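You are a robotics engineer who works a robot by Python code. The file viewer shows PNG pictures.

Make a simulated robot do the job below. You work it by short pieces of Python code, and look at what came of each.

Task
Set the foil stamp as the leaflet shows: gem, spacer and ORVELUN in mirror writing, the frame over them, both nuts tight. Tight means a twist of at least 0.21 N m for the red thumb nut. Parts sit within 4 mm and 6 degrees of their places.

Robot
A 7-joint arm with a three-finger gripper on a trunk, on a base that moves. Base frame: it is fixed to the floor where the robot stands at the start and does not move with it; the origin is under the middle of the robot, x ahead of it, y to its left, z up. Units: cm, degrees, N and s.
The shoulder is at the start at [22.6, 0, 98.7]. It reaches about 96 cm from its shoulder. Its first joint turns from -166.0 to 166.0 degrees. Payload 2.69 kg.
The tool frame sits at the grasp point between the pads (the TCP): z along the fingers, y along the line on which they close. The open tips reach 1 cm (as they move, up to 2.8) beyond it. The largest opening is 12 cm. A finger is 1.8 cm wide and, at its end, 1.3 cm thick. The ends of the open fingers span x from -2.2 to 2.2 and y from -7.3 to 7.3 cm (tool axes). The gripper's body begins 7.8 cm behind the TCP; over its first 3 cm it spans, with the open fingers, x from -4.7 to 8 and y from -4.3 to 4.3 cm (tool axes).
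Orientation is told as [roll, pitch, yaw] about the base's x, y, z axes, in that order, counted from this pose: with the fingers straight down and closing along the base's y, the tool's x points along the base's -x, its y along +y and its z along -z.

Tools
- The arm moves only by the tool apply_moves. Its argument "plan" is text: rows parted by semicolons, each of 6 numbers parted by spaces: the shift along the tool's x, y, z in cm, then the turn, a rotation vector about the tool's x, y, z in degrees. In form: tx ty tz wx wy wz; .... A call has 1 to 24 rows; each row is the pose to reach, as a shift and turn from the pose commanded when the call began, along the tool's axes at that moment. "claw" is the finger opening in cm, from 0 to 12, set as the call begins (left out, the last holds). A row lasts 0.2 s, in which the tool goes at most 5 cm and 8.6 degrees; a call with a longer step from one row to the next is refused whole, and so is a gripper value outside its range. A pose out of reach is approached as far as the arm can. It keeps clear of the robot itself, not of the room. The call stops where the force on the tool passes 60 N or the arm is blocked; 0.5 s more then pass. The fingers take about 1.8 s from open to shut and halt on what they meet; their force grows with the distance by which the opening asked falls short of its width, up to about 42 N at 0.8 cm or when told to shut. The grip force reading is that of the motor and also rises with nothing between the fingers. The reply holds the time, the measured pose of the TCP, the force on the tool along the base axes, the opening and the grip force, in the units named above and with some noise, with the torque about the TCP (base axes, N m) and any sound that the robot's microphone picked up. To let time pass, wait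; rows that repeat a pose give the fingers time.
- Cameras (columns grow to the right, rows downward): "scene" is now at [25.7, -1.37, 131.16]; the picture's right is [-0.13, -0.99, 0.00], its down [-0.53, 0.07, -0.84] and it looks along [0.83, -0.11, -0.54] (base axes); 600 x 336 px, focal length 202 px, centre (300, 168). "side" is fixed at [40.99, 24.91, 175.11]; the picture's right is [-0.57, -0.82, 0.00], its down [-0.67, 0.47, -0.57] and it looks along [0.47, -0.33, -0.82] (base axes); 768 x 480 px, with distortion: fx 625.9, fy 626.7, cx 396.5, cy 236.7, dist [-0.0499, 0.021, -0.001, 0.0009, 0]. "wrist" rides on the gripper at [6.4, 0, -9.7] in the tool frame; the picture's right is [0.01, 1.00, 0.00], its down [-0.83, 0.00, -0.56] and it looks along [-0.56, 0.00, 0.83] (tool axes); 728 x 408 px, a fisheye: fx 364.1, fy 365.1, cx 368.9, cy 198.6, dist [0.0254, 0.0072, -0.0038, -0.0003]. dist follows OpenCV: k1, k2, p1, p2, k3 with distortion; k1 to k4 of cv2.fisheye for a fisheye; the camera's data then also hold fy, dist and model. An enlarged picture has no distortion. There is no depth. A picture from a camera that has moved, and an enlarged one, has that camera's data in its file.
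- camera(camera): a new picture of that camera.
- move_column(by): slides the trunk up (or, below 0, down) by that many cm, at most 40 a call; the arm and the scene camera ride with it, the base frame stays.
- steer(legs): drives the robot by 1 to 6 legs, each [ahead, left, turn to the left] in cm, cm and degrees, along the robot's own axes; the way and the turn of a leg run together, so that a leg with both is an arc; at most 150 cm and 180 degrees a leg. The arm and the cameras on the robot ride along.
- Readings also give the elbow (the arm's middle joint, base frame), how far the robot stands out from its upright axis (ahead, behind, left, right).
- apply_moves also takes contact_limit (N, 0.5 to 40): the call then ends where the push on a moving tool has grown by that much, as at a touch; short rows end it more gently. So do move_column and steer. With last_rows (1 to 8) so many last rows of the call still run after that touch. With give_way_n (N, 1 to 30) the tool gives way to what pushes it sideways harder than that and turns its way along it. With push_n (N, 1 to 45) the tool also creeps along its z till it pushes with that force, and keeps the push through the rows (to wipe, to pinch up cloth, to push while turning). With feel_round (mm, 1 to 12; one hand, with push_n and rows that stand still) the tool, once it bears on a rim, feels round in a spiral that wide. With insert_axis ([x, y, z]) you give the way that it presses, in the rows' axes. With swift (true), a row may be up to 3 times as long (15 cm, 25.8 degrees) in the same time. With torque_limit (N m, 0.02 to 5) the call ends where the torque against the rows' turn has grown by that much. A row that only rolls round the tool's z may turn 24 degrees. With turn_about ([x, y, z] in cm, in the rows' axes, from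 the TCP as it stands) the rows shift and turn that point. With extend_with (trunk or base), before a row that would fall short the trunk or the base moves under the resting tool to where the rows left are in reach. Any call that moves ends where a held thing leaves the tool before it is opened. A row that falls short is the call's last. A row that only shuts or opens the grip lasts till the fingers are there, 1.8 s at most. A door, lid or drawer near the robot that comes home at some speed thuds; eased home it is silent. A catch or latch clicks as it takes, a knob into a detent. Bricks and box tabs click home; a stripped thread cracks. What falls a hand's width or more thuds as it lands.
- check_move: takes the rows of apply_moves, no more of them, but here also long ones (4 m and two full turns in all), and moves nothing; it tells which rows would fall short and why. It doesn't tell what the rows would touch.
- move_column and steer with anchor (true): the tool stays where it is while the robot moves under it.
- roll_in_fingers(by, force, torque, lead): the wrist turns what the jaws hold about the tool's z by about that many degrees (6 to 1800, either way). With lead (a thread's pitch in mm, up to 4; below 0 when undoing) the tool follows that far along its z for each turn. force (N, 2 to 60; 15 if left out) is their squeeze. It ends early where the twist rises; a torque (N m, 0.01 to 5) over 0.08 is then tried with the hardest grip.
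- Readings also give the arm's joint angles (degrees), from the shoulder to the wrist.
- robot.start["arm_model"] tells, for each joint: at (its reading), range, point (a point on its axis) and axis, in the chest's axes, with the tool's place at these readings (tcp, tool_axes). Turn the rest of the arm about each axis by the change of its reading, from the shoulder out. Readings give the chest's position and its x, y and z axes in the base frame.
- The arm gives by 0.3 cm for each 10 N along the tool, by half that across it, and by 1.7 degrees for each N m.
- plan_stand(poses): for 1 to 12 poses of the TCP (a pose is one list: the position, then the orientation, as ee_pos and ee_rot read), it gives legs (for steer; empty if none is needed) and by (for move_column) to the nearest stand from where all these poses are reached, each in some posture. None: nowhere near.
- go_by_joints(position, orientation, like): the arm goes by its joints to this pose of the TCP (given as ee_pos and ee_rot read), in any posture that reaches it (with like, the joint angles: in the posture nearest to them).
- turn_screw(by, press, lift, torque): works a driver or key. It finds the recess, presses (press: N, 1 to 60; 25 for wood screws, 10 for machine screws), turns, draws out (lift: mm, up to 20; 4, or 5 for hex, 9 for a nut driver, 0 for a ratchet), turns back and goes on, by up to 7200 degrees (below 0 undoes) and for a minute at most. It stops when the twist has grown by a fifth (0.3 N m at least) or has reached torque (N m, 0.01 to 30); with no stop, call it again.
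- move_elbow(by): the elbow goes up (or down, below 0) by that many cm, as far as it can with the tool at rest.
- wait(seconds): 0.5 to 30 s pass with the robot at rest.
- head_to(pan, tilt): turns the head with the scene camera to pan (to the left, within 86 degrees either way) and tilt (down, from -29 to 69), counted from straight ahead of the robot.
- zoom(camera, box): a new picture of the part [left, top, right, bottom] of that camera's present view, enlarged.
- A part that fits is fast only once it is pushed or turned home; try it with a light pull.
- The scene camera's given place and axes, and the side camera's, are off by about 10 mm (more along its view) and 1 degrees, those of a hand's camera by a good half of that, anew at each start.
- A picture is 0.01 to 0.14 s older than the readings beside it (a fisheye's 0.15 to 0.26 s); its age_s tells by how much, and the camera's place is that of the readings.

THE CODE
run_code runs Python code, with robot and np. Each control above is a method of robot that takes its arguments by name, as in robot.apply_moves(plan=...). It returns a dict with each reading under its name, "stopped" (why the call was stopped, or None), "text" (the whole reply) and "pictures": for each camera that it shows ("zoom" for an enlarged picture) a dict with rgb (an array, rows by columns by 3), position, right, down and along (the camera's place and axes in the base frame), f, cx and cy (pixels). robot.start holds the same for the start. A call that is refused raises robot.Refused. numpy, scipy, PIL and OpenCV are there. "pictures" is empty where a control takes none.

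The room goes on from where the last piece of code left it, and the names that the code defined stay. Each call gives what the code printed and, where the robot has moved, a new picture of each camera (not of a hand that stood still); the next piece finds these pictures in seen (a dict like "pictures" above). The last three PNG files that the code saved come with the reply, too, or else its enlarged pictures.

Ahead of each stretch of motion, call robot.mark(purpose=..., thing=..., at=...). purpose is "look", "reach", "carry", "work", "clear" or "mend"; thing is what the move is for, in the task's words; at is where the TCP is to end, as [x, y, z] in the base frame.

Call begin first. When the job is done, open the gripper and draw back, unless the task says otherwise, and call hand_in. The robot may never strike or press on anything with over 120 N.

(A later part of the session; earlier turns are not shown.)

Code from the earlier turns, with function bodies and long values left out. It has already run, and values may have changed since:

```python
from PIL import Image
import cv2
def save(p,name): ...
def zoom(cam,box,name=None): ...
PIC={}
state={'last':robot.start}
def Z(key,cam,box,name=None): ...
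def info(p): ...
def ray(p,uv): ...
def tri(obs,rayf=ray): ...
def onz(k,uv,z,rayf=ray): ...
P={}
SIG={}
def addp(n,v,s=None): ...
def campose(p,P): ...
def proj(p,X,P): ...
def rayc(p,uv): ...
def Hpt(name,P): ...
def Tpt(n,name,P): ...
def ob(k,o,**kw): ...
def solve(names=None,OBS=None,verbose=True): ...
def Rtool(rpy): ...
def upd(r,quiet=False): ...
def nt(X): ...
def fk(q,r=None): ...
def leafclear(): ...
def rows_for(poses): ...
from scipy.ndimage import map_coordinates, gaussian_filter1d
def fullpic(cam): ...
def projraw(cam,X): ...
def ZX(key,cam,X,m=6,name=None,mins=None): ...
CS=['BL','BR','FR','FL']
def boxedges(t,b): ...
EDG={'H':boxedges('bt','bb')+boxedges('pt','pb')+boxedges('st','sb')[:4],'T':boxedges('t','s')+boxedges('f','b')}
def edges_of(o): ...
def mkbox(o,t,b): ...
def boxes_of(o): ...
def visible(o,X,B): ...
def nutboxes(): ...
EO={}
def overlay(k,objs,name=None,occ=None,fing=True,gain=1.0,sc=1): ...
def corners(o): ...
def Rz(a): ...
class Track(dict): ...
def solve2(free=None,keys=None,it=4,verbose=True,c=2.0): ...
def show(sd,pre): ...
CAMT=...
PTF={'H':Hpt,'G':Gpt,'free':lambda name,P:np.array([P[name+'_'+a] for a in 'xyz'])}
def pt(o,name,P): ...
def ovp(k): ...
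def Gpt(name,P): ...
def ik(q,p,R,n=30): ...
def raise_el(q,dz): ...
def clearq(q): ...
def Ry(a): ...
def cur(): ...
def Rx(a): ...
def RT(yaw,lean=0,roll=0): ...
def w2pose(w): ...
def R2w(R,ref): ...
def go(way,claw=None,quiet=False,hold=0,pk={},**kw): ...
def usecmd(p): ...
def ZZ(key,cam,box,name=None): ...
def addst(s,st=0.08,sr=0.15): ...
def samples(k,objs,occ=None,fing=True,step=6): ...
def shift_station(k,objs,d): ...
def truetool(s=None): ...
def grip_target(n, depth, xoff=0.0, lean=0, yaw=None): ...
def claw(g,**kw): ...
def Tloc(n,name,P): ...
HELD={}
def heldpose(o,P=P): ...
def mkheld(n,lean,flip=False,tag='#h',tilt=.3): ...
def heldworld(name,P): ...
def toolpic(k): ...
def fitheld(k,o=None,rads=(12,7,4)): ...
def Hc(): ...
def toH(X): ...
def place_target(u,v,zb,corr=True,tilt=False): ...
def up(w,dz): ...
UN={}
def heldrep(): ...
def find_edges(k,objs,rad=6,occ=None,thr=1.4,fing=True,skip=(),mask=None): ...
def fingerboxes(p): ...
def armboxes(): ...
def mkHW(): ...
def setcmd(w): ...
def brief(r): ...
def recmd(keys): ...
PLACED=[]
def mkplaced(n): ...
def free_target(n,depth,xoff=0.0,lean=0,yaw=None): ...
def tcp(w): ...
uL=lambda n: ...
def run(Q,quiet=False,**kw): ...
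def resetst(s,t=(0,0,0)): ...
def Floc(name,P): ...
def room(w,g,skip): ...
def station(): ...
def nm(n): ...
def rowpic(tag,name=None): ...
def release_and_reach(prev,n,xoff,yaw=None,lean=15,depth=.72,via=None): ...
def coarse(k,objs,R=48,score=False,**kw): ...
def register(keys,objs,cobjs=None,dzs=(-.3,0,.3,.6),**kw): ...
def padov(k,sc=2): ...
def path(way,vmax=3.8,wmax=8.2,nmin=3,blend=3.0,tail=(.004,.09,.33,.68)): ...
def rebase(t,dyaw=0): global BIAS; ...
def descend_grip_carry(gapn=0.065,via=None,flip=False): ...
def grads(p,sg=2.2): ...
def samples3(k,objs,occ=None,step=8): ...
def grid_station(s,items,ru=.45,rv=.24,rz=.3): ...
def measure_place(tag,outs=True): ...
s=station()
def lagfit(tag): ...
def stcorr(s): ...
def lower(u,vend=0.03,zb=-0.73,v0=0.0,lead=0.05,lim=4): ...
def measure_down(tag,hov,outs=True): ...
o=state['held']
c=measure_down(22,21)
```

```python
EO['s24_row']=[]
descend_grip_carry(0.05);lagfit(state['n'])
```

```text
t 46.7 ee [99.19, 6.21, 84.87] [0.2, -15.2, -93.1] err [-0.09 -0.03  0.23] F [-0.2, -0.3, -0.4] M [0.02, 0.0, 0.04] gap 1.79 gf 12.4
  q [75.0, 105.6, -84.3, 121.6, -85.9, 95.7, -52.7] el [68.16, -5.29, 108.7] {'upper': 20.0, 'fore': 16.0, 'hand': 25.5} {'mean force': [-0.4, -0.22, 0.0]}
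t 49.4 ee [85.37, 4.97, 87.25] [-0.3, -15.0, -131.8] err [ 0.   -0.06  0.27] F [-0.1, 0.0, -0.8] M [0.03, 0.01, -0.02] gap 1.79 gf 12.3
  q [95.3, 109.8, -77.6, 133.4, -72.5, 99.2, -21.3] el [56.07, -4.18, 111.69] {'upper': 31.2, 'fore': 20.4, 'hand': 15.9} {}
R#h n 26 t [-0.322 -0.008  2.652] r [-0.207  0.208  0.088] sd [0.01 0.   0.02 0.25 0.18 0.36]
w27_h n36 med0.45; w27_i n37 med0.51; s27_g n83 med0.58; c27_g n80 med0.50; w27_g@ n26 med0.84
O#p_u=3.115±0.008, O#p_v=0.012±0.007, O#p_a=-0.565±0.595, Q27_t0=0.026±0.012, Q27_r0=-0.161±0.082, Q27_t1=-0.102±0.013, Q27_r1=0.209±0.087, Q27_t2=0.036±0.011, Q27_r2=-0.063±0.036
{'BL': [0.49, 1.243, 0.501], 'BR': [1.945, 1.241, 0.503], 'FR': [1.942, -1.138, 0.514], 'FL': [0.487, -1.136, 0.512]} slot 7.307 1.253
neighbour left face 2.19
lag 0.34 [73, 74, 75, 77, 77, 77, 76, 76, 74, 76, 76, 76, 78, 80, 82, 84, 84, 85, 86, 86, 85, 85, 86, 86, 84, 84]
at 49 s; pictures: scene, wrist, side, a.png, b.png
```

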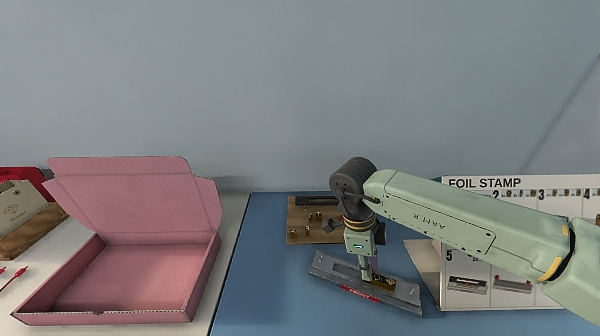

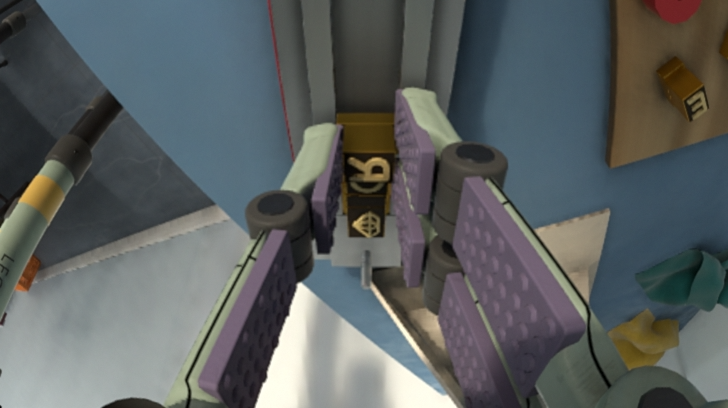

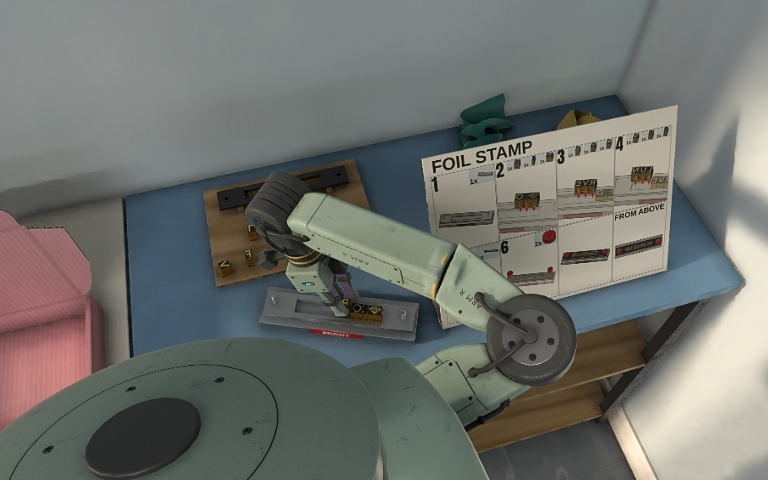

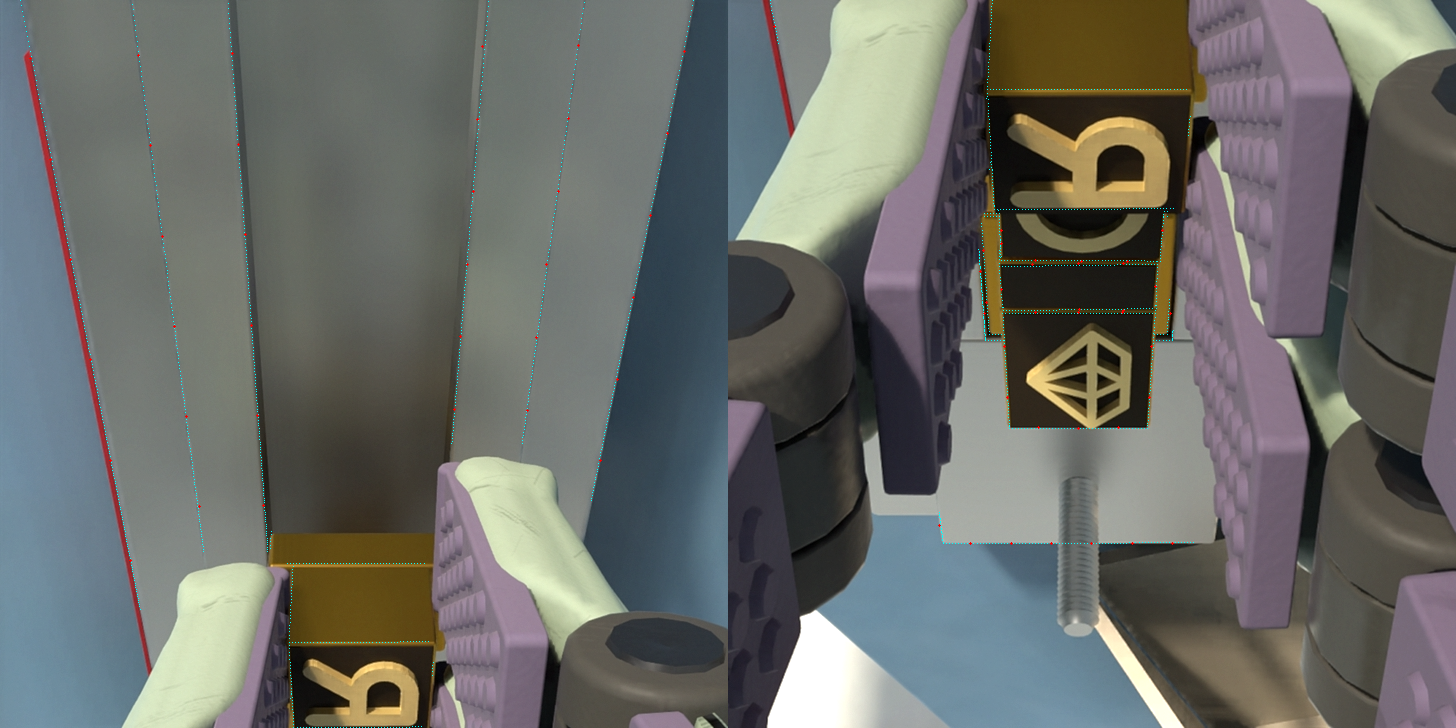

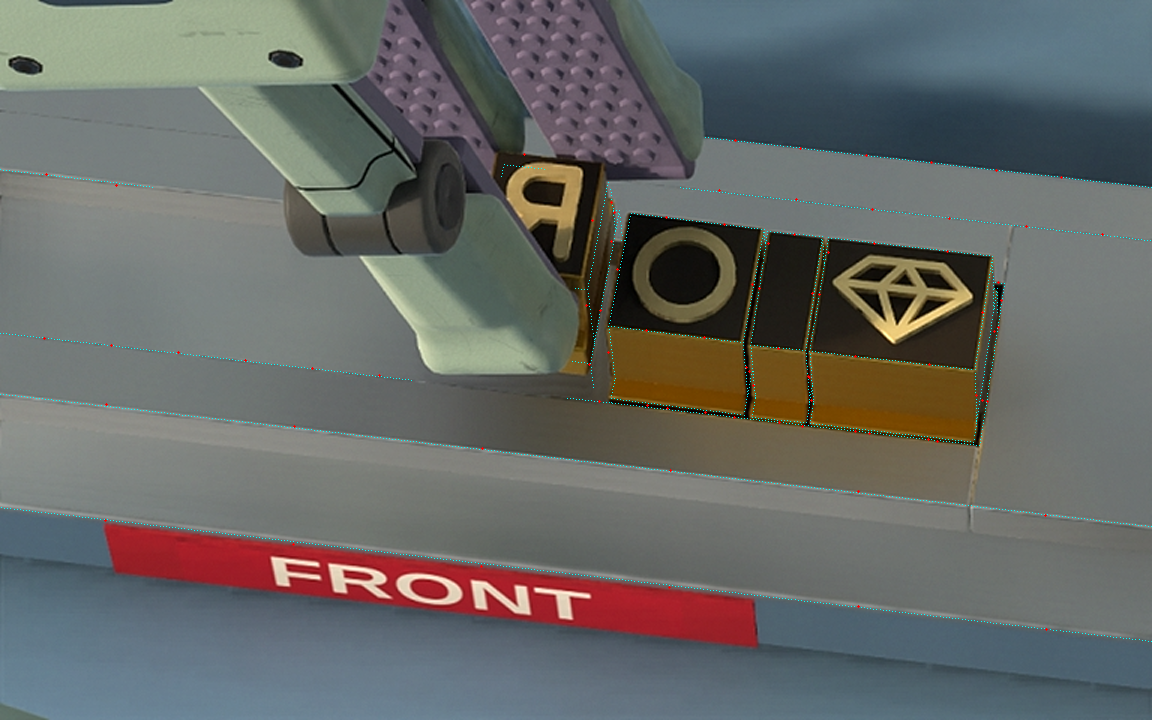

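```python
P['Q27_lag']=0.
def edges_of(o):
    if o.split('#')[0] in EDG: return EDG[o.split('#')[0]]
    if o.endswith('#h'): return [e for e in EDG['T'] if e!=(('t_FL','t_BL') if HELD[o].get('flip') else ('t_BR','t_FR'))]+boxedges('b','f')[:4]
    if o.startswith('HW'): return EDG['T']+boxedges('b','f')[:4]
    return EDG['T']
o=state['held'];print([SIG[f'{o}_t{i}'] for i in range(3)])
for i in range(3):
    addp(f'{o}_t{i}',SIG[f'{o}_t{i}'][0],[.08,.05,.03][i]);addp(f'{o}_r{i}',0,[.2,.2,.4][i])
sd=measure_place(27)
print(heldpose(o)[0]);overlay('w27_g@',[o],'c.png',gain=1.4);
```

```text
[(-0.27869002593637315, 0.1), (-0.01, 0.1), (2.609384901614777, 0.04)]
R#h n 26 t [-0.327 -0.011  2.589] r [-0.078 -0.066 -0.006] sd [0.01 0.   0.03 0.18 0.14 0.25]
w27_h n36 med0.36; w27_i n37 med0.41; s27_g n85 med0.49; c27_g n79 med0.38; w27_g@ n26 med0.69
O#p_u=3.110±0.009, O#p_v=0.009±0.008, O#p_a=-0.037±0.683, Q27_t0=0.002±0.012, Q27_r0=-0.112±0.081, Q27_t1=-0.132±0.012, Q27_r1=0.207±0.087, Q27_t2=0.018±0.011, Q27_r2=-0.075±0.036, Q27_lag=0.000±0.000
{'BL': [0.551, 1.247, 0.509], 'BR': [2.006, 1.244, 0.517], 'FR': [2.001, -1.135, 0.524], 'FL': [0.546, -1.132, 0.517]} slot 7.307 1.253
neighbour left face 2.184
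[-0.325 -0.012  2.586]
at 49 s; pictures: a.png, b.png, c.png
```

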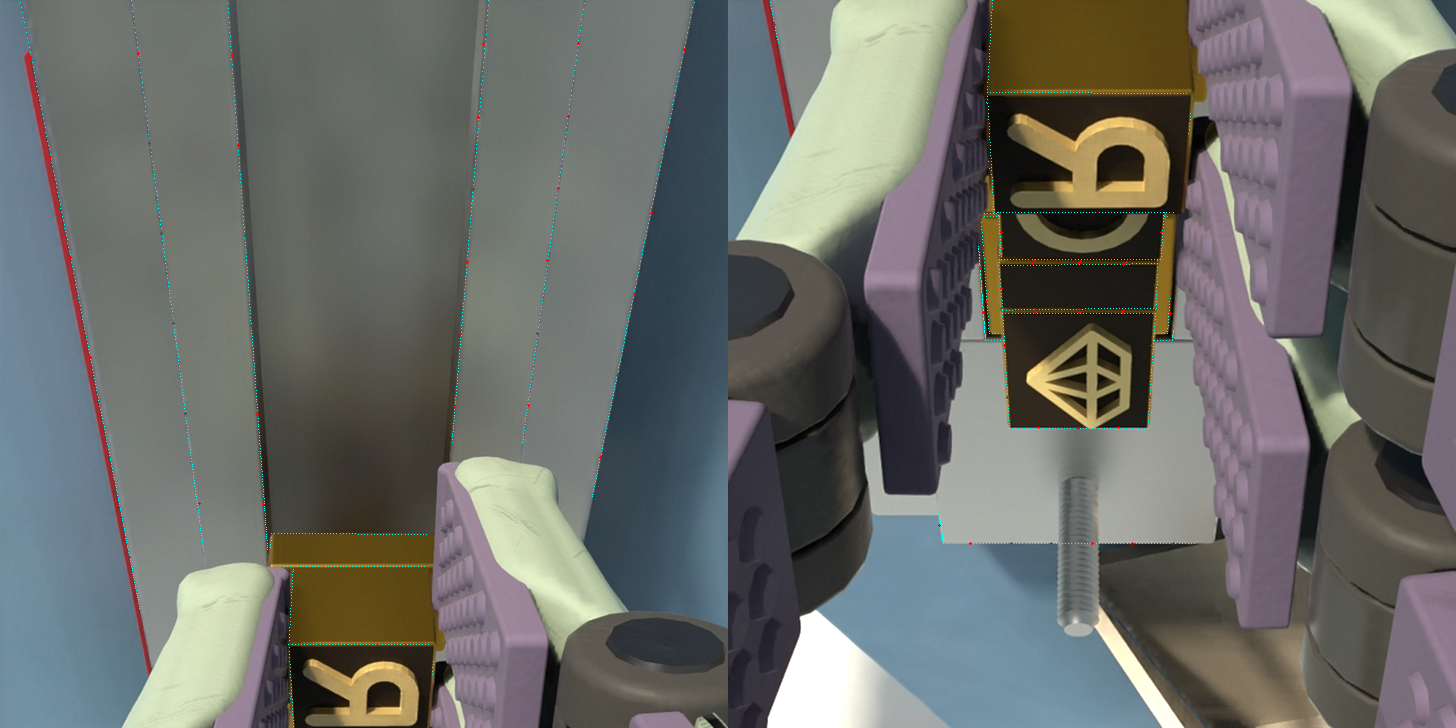

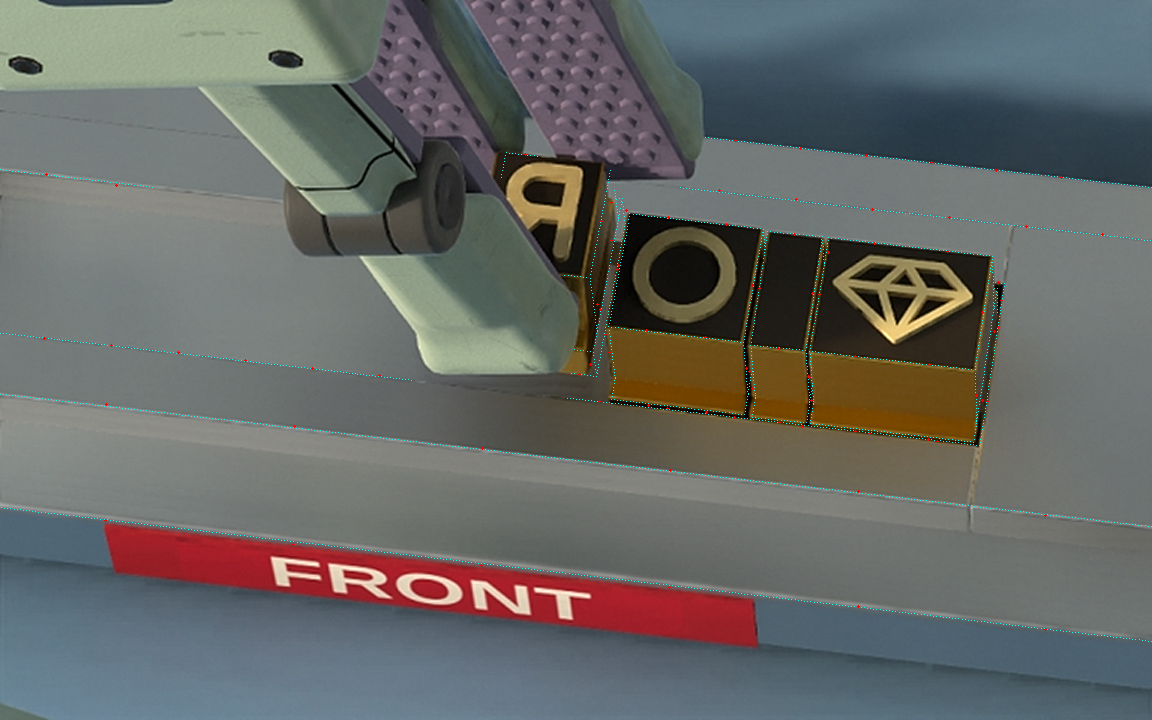

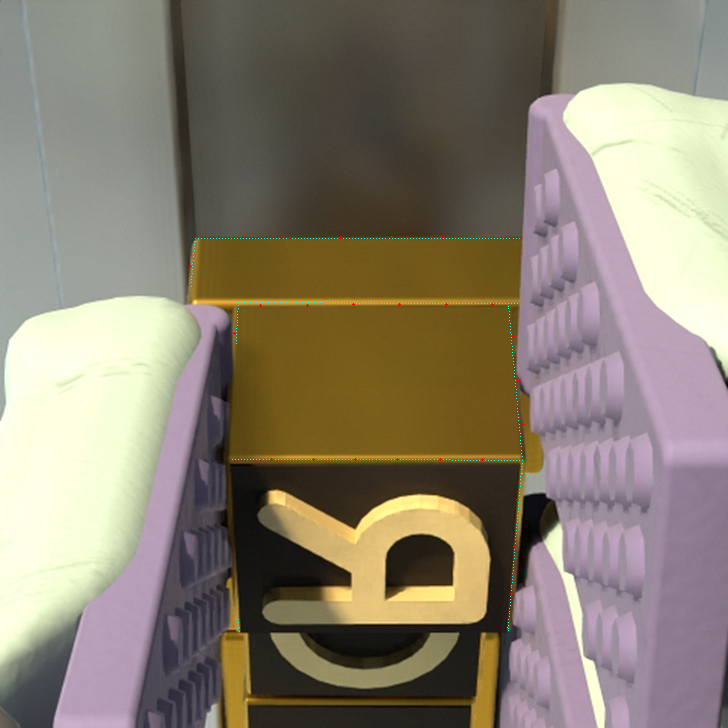

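```python
def uprof(k,us,vs,z):
    p=PIC[k];img=np.asarray(p['rgb'],float);X=np.array([[u,v,z] for u in us for v in vs])@Rz(P['H_a']).T+Hc();uv=proj(p,X,P)-.5
    return np.stack([map_coordinates(img[...,c],[uv[:,1],uv[:,0]],order=1).reshape(len(us),len(vs)) for c in range(3)],-1)
def darkedge(k,u0,z,v0,side,rng=.16):
    # edge of the dark top face nearest u0; side=+1: the face's right edge
    us=u0+side*np.arange(-rng,rng,.005);I=uprof(k,us,v0+np.r_[np.linspace(-.79,-.74,3),np.linspace(.74,.79,3)],z)[...,0].mean(1)
    I=gaussian_filter1d(I,1.5);base=I[:len(I)//2].min();i0=I[:len(I)//2].argmin();g=np.gradient(I)
    i=i0+np.argmax(I[i0:]>base+14)
    while i+1<len(g) and g[i+1]>g[i]: i+=1
    return us[i]
def sidegap(k):
    c=toH(np.mean([pt('HW','t_'+c,P) for c in CS],0))[0];n=HELD[state['held']]['n'];pv=PLACED[-1]
    a=darkedge(k,c[0]+P[n+'_w']/2-.02,c[2],c[1],1);zt=P['H_fl']+P['T_h']
    b=darkedge(k,uL(pv[:-2])+.02,zt,P[pv+'_v'],-1)
    print('held dark right %.3f (model face %.3f); neighbour dark left %.3f (model face %.3f); dark gap %.3f'%(a,c[0]+P[n+'_w']/2,b,uL(pv[:-2]),b-a))
    return a,b,c[0]+P[n+'_w']/2
def rowedges(k):
    zt=P['H_fl']+P['T_h']
    for o_ in PLACED:
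        n=o_[:-2];a=darkedge(k,uL(n)+.02,zt,P[o_+'_v'],-1);b=darkedge(k,uL(n)+P[n+'_w']-.02,zt,P[o_+'_v'],1)
        print(n,'dark %.3f..%.3f width %.3f (w %.3f) centre %.3f (model %.3f, nominal %.3f)'%(a,b,b-a,P[n+'_w'],(a+b)/2,P[o_+'_u'],UN[n]))
sidegap('s27_g');rowedges('s27_g')
def rect(k,u0,u1,z,S=160):
    return np.clip(uprof(k,np.arange(u0,u1,1/S),np.arange(1.1,-1.1,-1/S),z).transpose(1,0,2)*1.6,0,255).astype(np.uint8)
Image.fromarray(np.vstack([rect('s27_g',0,8,0.515+P['T_h']),rect('s27_g',0,8,P['H_fl']+P['T_h'])])).save('a.png')
```

```text
held dark right 1.862 (model face 1.992); neighbour dark left 2.169 (model face 2.184); dark gap 0.308
gem dark 4.963..7.191 width 2.228 (w 2.263) centre 6.077 (model 6.080, nominal 6.099)
sp dark 4.136..4.861 width 0.725 (w 0.755) centre 4.499 (model 4.499, nominal 4.519)
O dark 2.169..3.995 width 1.826 (w 1.851) centre 3.082 (model 3.110, nominal 3.135)
at 49 s; pictures: a.png
```

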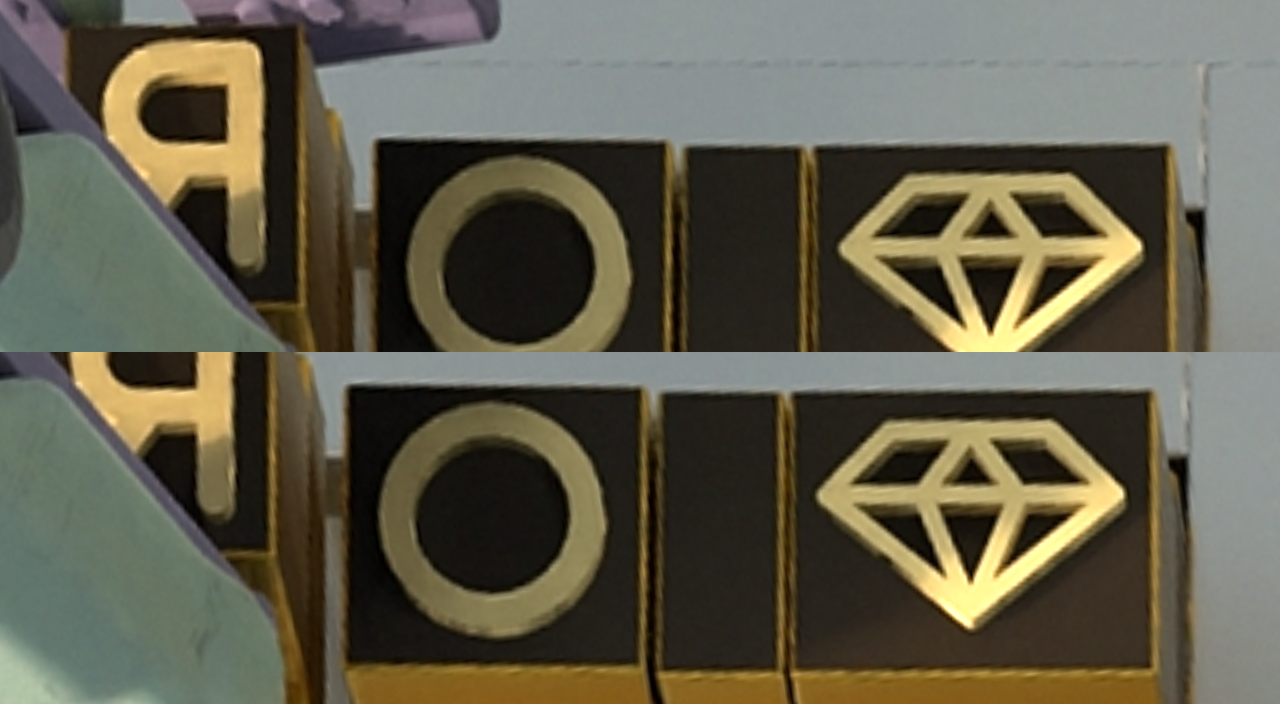

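```python
BORD=0.035
def lower2(k,extra=0.02,vend=0.02,v0=0.01,zb=-0.73,lead=0.12,lim=4,shift=None):
    c=toH(np.mean([pt('HW','t_'+c,P) for c in CS],0))[0]
    if shift is None:
        a,b,_=sidegap(k);shift=b-a-2*BORD+extra
    u=c[0]+shift;lead=min(lead+extra,max(shift,0)) if lead else 0;print('shift',round(shift,3))
    assert -0.3<shift<0.6
    W=[place_target(u-lead,v0,0.25),place_target(u-lead,v0,-0.12),place_target(u-lead*.8,vend,-0.45),place_target(u,vend,zb+.07),place_target(u,vend,zb)]
    r=go(W,pk=dict(vmax=.32,blend=.1,tail=(.05,.3,.7)),contact_limit=lim);return r
r=lower2('s27_g',extra=0.04)
c=measure_down(state['n'],27);sidegap(f"s{state['n']}_g");rowedges(f"s{state['n']}_g")
```

```text
held dark right 1.862 (model face 1.992); neighbour dark left 2.169 (model face 2.184); dark gap 0.308
shift 0.278
t 51.0 ee [85.12, 4.78, 85.98] [0.2, -14.8, -132.0] err [-0.02 -0.07  0.24] F [0.5, 0.8, -1.5] M [0.03, 0.01, 0.0] gap 1.79 gf 12.2
  q [95.8, 108.9, -79.1, 134.5, -74.5, 98.1, -21.1] el [55.42, -4.04, 111.13] {'upper': 31.1, 'fore': 20.0, 'hand': 15.7} {}
Q28_t0=0.042±0.010, Q28_r0=-0.221±0.057, Q28_t1=-0.109±0.011, Q28_r1=0.146±0.058, Q28_t2=0.070±0.009, Q28_r2=-0.170±0.030
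{'BL': [0.778, 1.229, -0.679], 'BR': [2.233, 1.226, -0.676], 'FR': [2.229, -1.153, -0.677], 'FL': [0.774, -1.15, -0.68]} slot 7.307 1.253
held dark right 2.171 (model face 2.226); neighbour dark left 2.254 (model face 2.184); dark gap 0.083
gem dark 4.968..7.196 width 2.228 (w 2.263) centre 6.082 (model 6.080, nominal 6.099)
sp dark 4.156..4.881 width 0.725 (w 0.755) centre 4.519 (model 4.499, nominal 4.519)
O dark 2.254..4.080 width 1.826 (w 1.851) centre 3.167 (model 3.110, nominal 3.135)
at 51 s; pictures: scene, wrist, side, c.png
```

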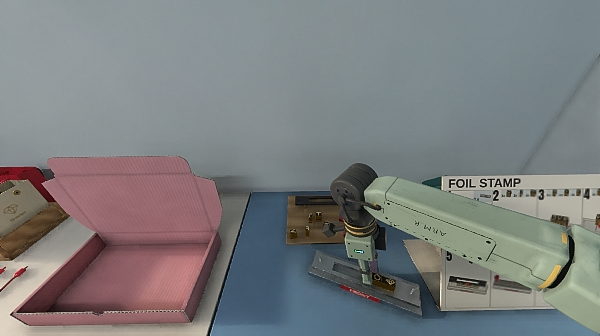

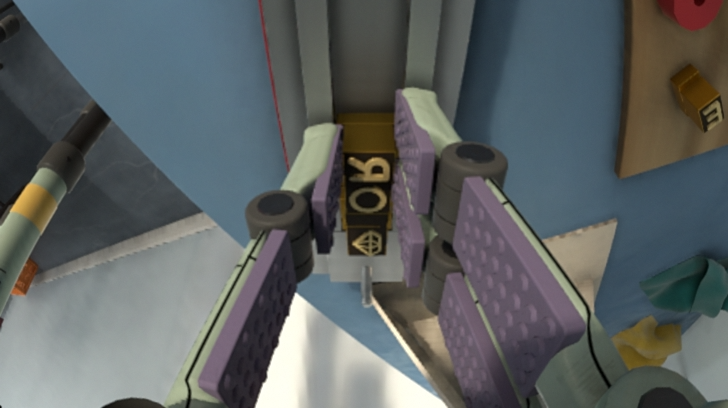

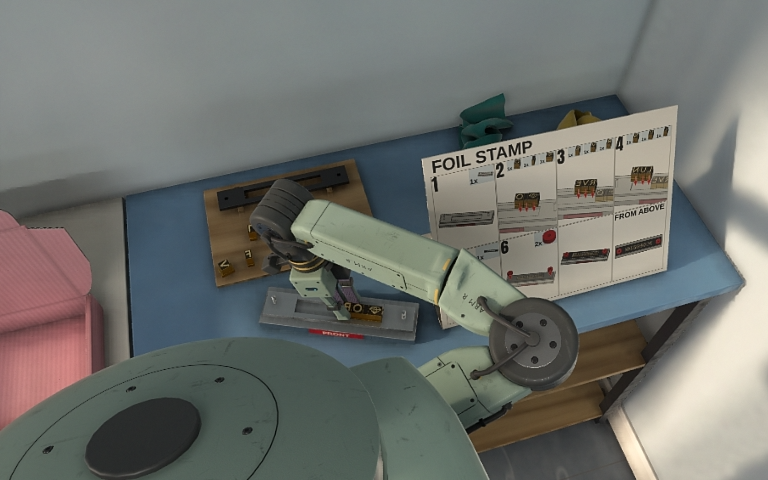

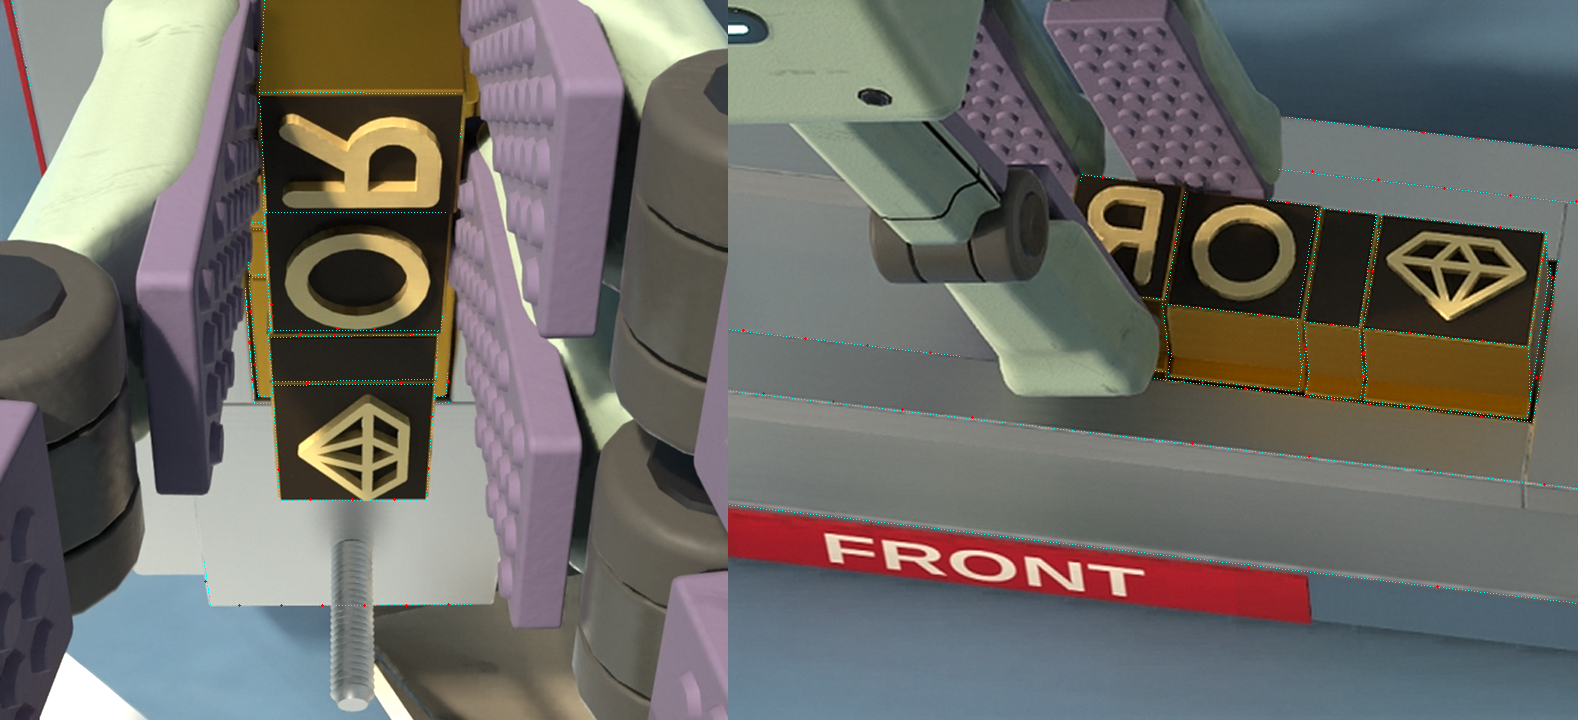

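```python
BORD=0.04
def rowedges(k,update=True):
    zt=P['H_fl']+P['T_h'];out=[]
    for o_ in PLACED:
        n=o_[:-2];uv=proj(PIC[k],corners(o_),P)
        if uv.min()<8 or uv[:,0].max()>760: continue
        a=darkedge(k,uL(n)+.02,zt,P[o_+'_v'],-1);b=darkedge(k,uL(n)+P[n+'_w']-.02,zt,P[o_+'_v'],1);ok=abs(b-a+.03-P[n+'_w'])<.04
        out.append('%s c%.3f dw%.3f%s'%(n,(a+b)/2,b-a,'' if ok else '?'))
        if ok and update: addp(o_+'_u',(a+b)/2,.015)
    print('row:',' | '.join(out))
def rowpic(tag,name=None):
    X=np.concatenate([corners(o_) for o_ in PLACED[-6:]]);k=f's{tag}_row';ZX(k,'side',X,14);rowedges(k);state['rowkeys']=[]
    if name: overlay(k,['H']+PLACED,name,sc=1.5,gain=1.3)
_mk=mkheld
def mkheld(n,lean,flip=False):
    o=_mk(n,lean,flip,tilt=.2);HELD[o]['flip']=flip;SIG[o+'_r2']=(0,.4);SIG[o+'_t2']=(SIG[o+'_t2'][0],.03);return o
rowedges('s28_g')
release_and_reach('R','V',-0.08,yaw=P['V_a']-360)
```

```text
row: gem c6.082 dw2.228 | sp c4.519 dw0.725 | O c3.167 dw1.826
placed R 1.5031687461416812 0.03804858156918362
t 54.5 ee [104.91, 16.83, 87.6] [0.0, -15.1, 177.5] err [ 0.03 -0.13  0.23] F [0.1, 0.0, 0.5] M [0.0, -0.03, -0.01] gap 2.54 gf 0.2
  q [54.9, 112.1, -90.9, 101.5, -59.7, 97.2, 35.7] el [78.96, -0.23, 112.22] {'upper': 16.7, 'fore': 16.5, 'hand': 36.0} {}
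V_x=103.944±0.009, V_y=16.918±0.006, V_a=177.608±0.229, V_w=1.654±0.007, Q30_t0=0.083±0.023, Q30_r0=0.151±0.107, Q30_t1=-0.150±0.012, Q30_r1=0.179±0.125, Q30_t2=0.107±0.024, Q30_r2=-0.131±0.145
row: gem c6.112 dw2.253 | sp c4.496 dw0.750 | O c3.177 dw1.571? | R c1.438 dw1.355?
row 1.5031687461416812
at 55 s; pictures: scene, wrist, side, a.png, b.png
```

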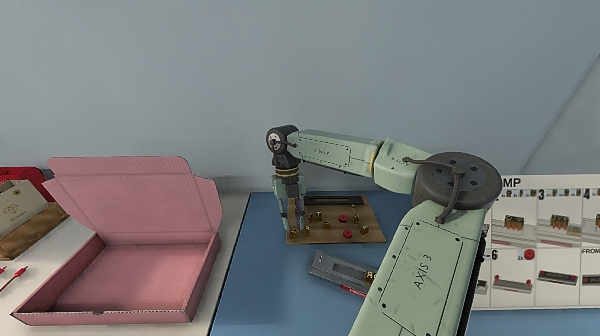

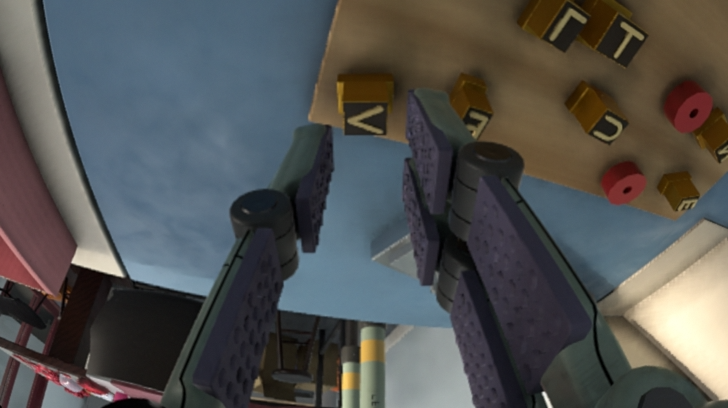

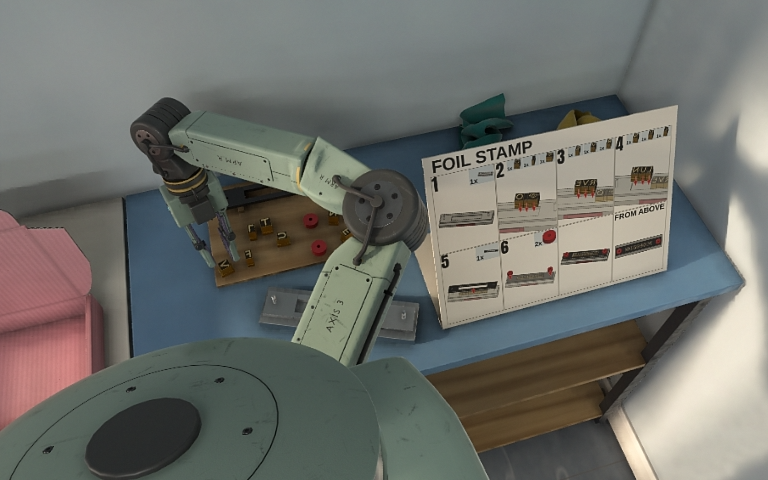

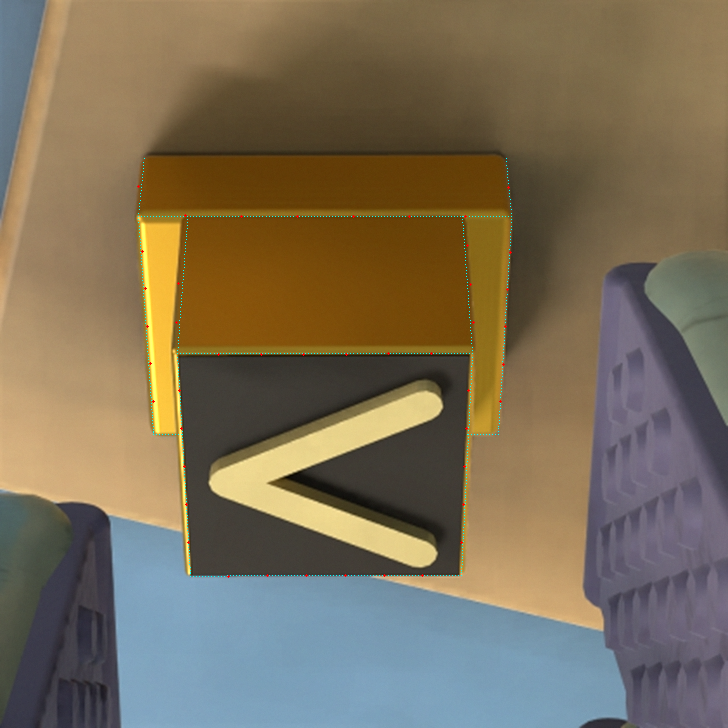

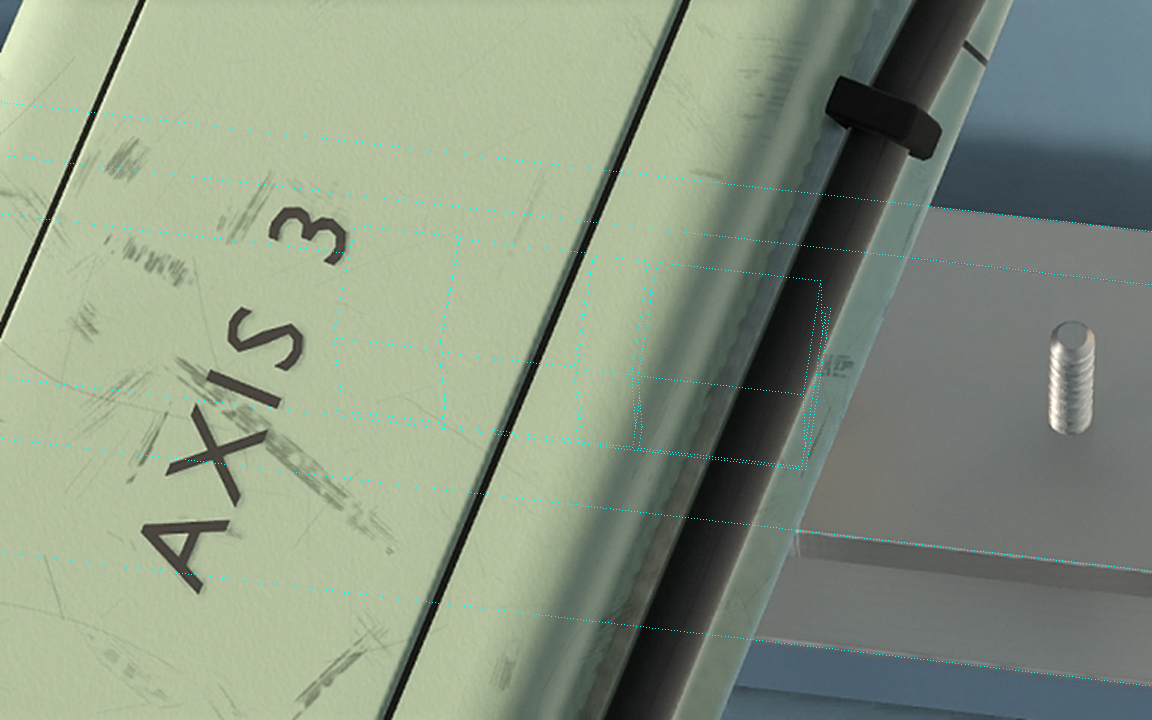

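```python
addp('gem#p_u',6.082,.015);addp('sp#p_u',4.519,.015);addp('R#p_u',1.459,.03)
def rowpic(tag,name=None): pass
descend_grip_carry(0.06);k=f"s{state['n']}_g";rowedges(k);sidegap(k)
```

```text
t 56.6 ee [104.8, 17.02, 84.77] [0.0, -15.1, 177.5] err [ 0.   -0.1   0.11] F [0.2, 0.3, 0.2] M [0.01, -0.01, -0.01] gap 1.84 gf 13.2
  q [54.6, 110.3, -93.1, 102.9, -61.8, 94.9, 36.4] el [79.44, -0.66, 110.96] {'upper': 15.8, 'fore': 15.7, 'hand': 36.5} {'mean force': [-0.24, -0.11, -0.2]}
t 59.7 ee [86.14, 6.1, 87.17] [-0.1, -15.0, -131.9] err [-0.09 -0.02  0.17] F [0.7, 0.0, 0.0] M [-0.03, 0.03, -0.04] gap 1.84 gf 12.9
  q [92.5, 107.4, -76.6, 133.4, -72.9, 101.7, -18.3] el [57.23, -4.7, 110.55] {'upper': 29.4, 'fore': 20.3, 'hand': 17.2} {}
V#h n 32 t [-0.13  -0.014  2.564] r [-0.043  0.035  0.063] sd [0.01 0.   0.02 0.17 0.13 0.22]
w33_h n37 med0.37; w33_i n59 med0.53; s33_g n93 med0.65; c33_g n84 med0.51; w33_g@ n32 med0.60
R#p_u=1.457±0.008, R#p_v=0.022±0.010, R#p_a=0.493±0.687, Q33_t0=-0.041±0.010, Q33_r0=-0.078±0.076, Q33_t1=-0.123±0.011, Q33_r1=0.149±0.080, Q33_t2=0.043±0.010, Q33_r2=-0.013±0.028
{'BL': [-1.136, 1.118, 0.547], 'BR': [0.518, 1.115, 0.552], 'FR': [0.514, -1.264, 0.557], 'FL': [-1.139, -1.261, 0.552]} slot 7.307 1.253
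neighbour left face 0.73
row: gem c6.082 dw2.223 | sp c4.517 dw0.720 | O c3.165 dw1.826 | R c1.432 dw1.445
held dark right 0.469 (model face 0.509); neighbour dark left 0.710 (model face 0.705); dark gap 0.240
at 60 s; pictures: scene, wrist, side, a.png, b.png
```

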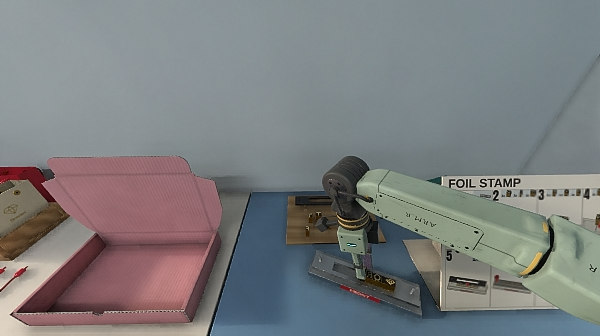

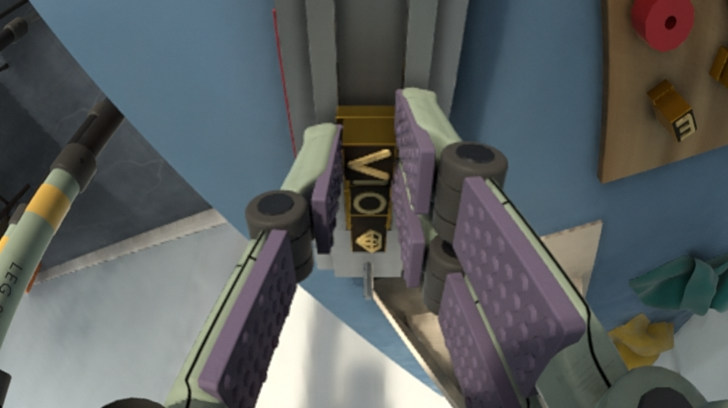

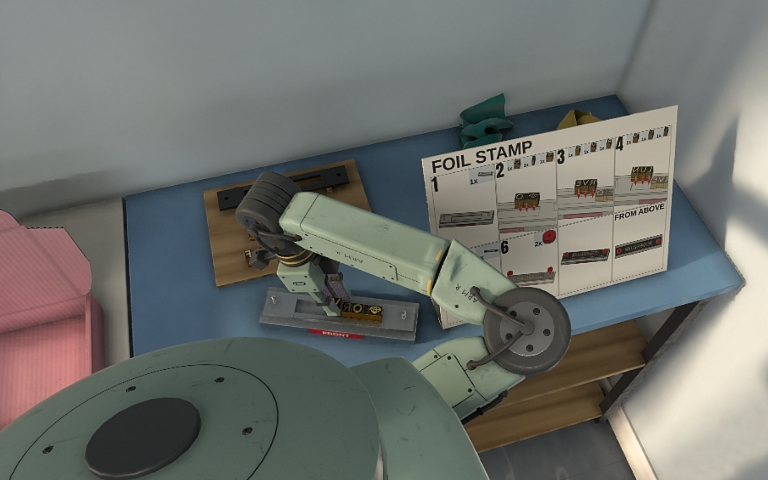

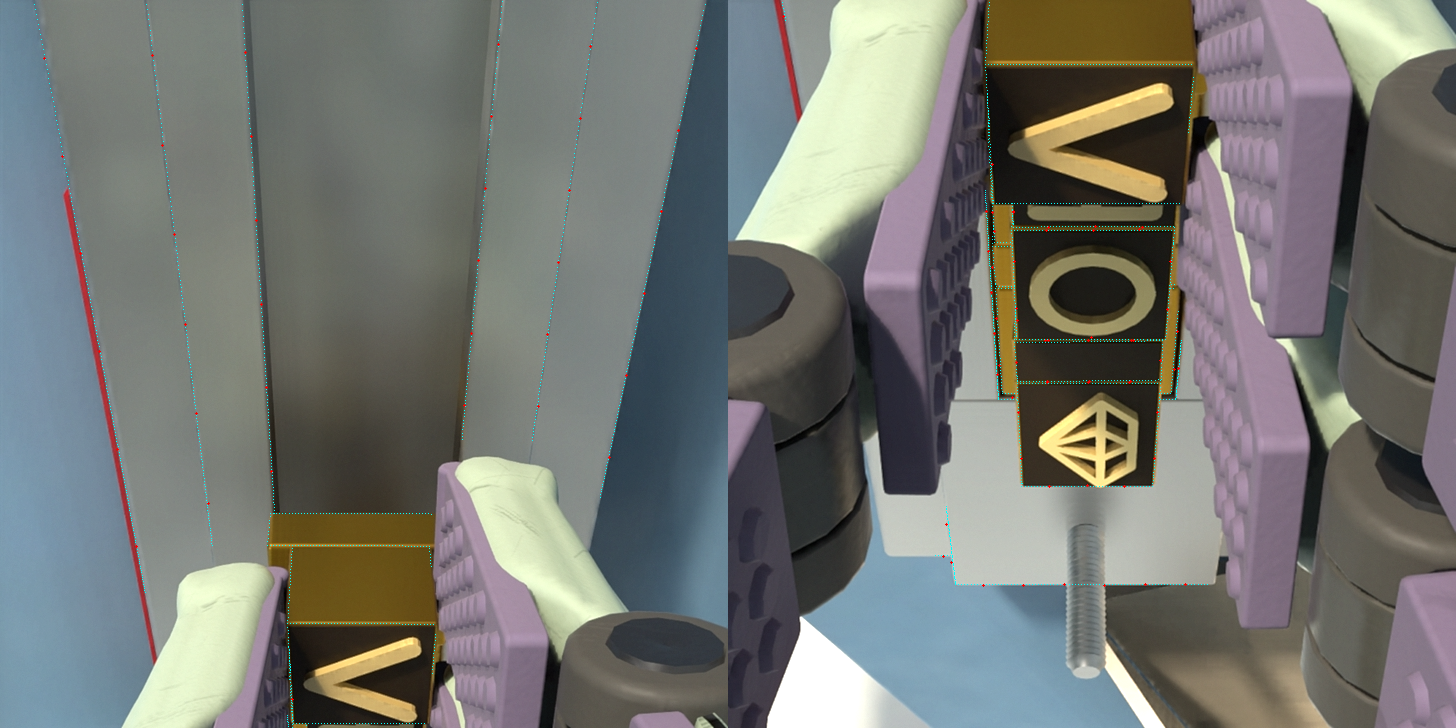

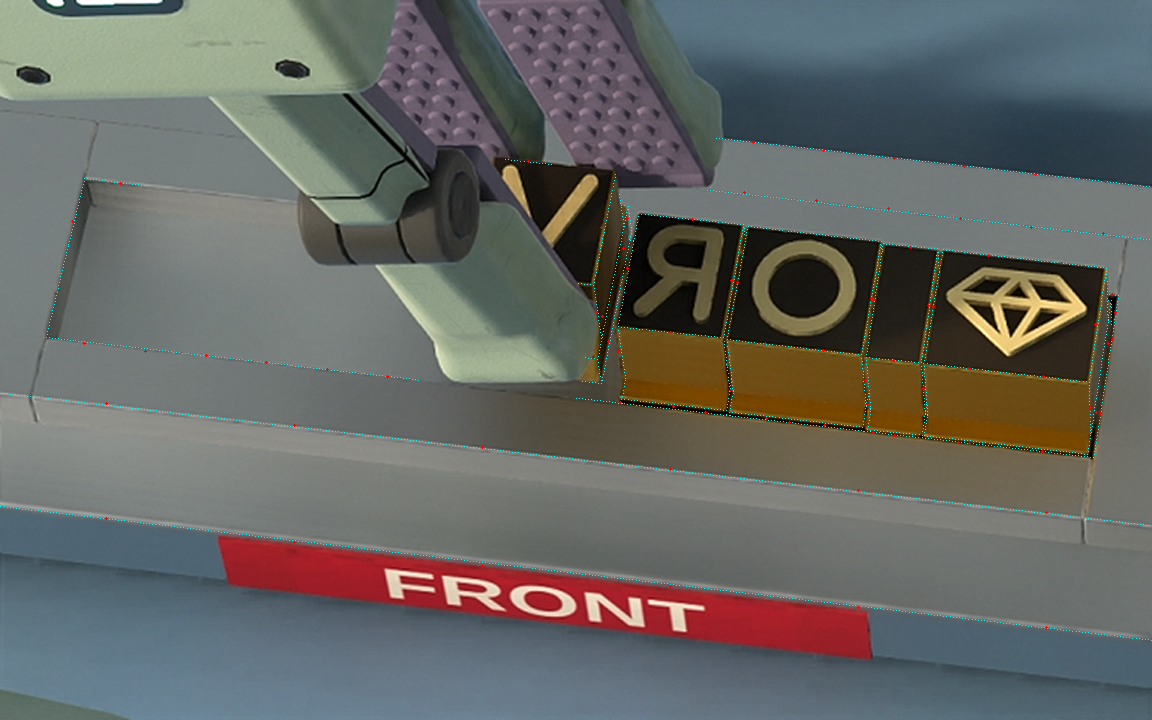

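```python
r=lower2('s33_g',extra=0.0)
c=measure_down(state['n'],33);sidegap(f"s{state['n']}_g");rowedges(f"s{state['n']}_g")
q=state['last']['joint angles']
def simq(q,W):
    for w in W: q=ik(q,*w2pose(np.r_[w,np.zeros(6-len(w))]),n=3)
    return q
for n,yaw,lean in[('E',P['E_a'],15),('E',P['E_a'],10),('E',P['E_a'],0),('E',P['E_a']-360,0),('L',P['L_a']-360,15),('L',P['L_a']-360,0),('U',P['U_a'],15),('N',P['N_a'],15)]:
    w=free_target(n,.72,-.2,lean,yaw);Q=path([up(cur(),6),up(w,7),w]);qq=q;mn=[]
    for x in Q:
        qq=simq(qq,[x]);c_=clearq(qq);mn.append([c_['upper'],c_['fore'],c_['hand']])
    print(n,round(yaw),lean,qq.round(),np.min(mn,0))
```

```text
held dark right 0.469 (model face 0.509); neighbour dark left 0.710 (model face 0.705); dark gap 0.240
shift 0.16
t 61.3 ee [86.11, 5.74, 85.85] [-0.2, -15.0, -131.9] err [-0.07 -0.2   0.13] F [-0.3, 1.7, -0.9] M [0.04, 0.02, -0.02] gap 1.84 gf 12.4
  q [92.4, 106.6, -78.5, 133.9, -74.7, 100.8, -18.1] el [57.4, -4.97, 109.43] {'upper': 29.0, 'fore': 19.7, 'hand': 17.1} {}
Q34_t0=-0.044±0.008, Q34_r0=-0.104±0.053, Q34_t1=-0.149±0.008, Q34_r1=0.149±0.055, Q34_t2=0.050±0.008, Q34_r2=-0.120±0.024
{'BL': [-0.958, 1.224, -0.724], 'BR': [0.696, 1.221, -0.723], 'FR': [0.691, -1.158, -0.721], 'FL': [-0.962, -1.155, -0.722]} slot 7.307 1.253
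held dark right 0.587 (model face 0.692); neighbour dark left 0.735 (model face 0.705); dark gap 0.147
row: gem c6.077 dw2.223 | sp c4.517 dw0.725 | O c3.165 dw1.821 | R c1.445 dw1.420
E 7 15 [  92.   82.  -71.  114.  -90.   96. -180.] [21.8  6.7  8. ]
E 7 10 [  89.   84.  -72.  111.  -89.   99. -179.] [20.7  6.5  9.2]
E 7 0 [  83.   87.  -73.  105.  -88.  107. -177.] [18.1  5.9 12. ]
E -353 0 [  79.  136. -116.  105.  -46.   61.  164.] [29.5 11.3 11.3]
L -293 15 [  68.  125. -107.  102.  -42.   61.  117.] [25.1 15.3 16.9]
L -293 0 [  60.  129. -109.  103.  -53.   67.  129.] [25.4 17.6 16.9]
U -22 15 [  79.   91.  -76.  122.  -94.   92. -128.] [17.3 11.  16.8]
N -126 15 [ 70. 104. -90.  97. -85. 100. -39.] [17.   8.8 16.5]
at 61 s; pictures: scene, wrist, side, c.png
```

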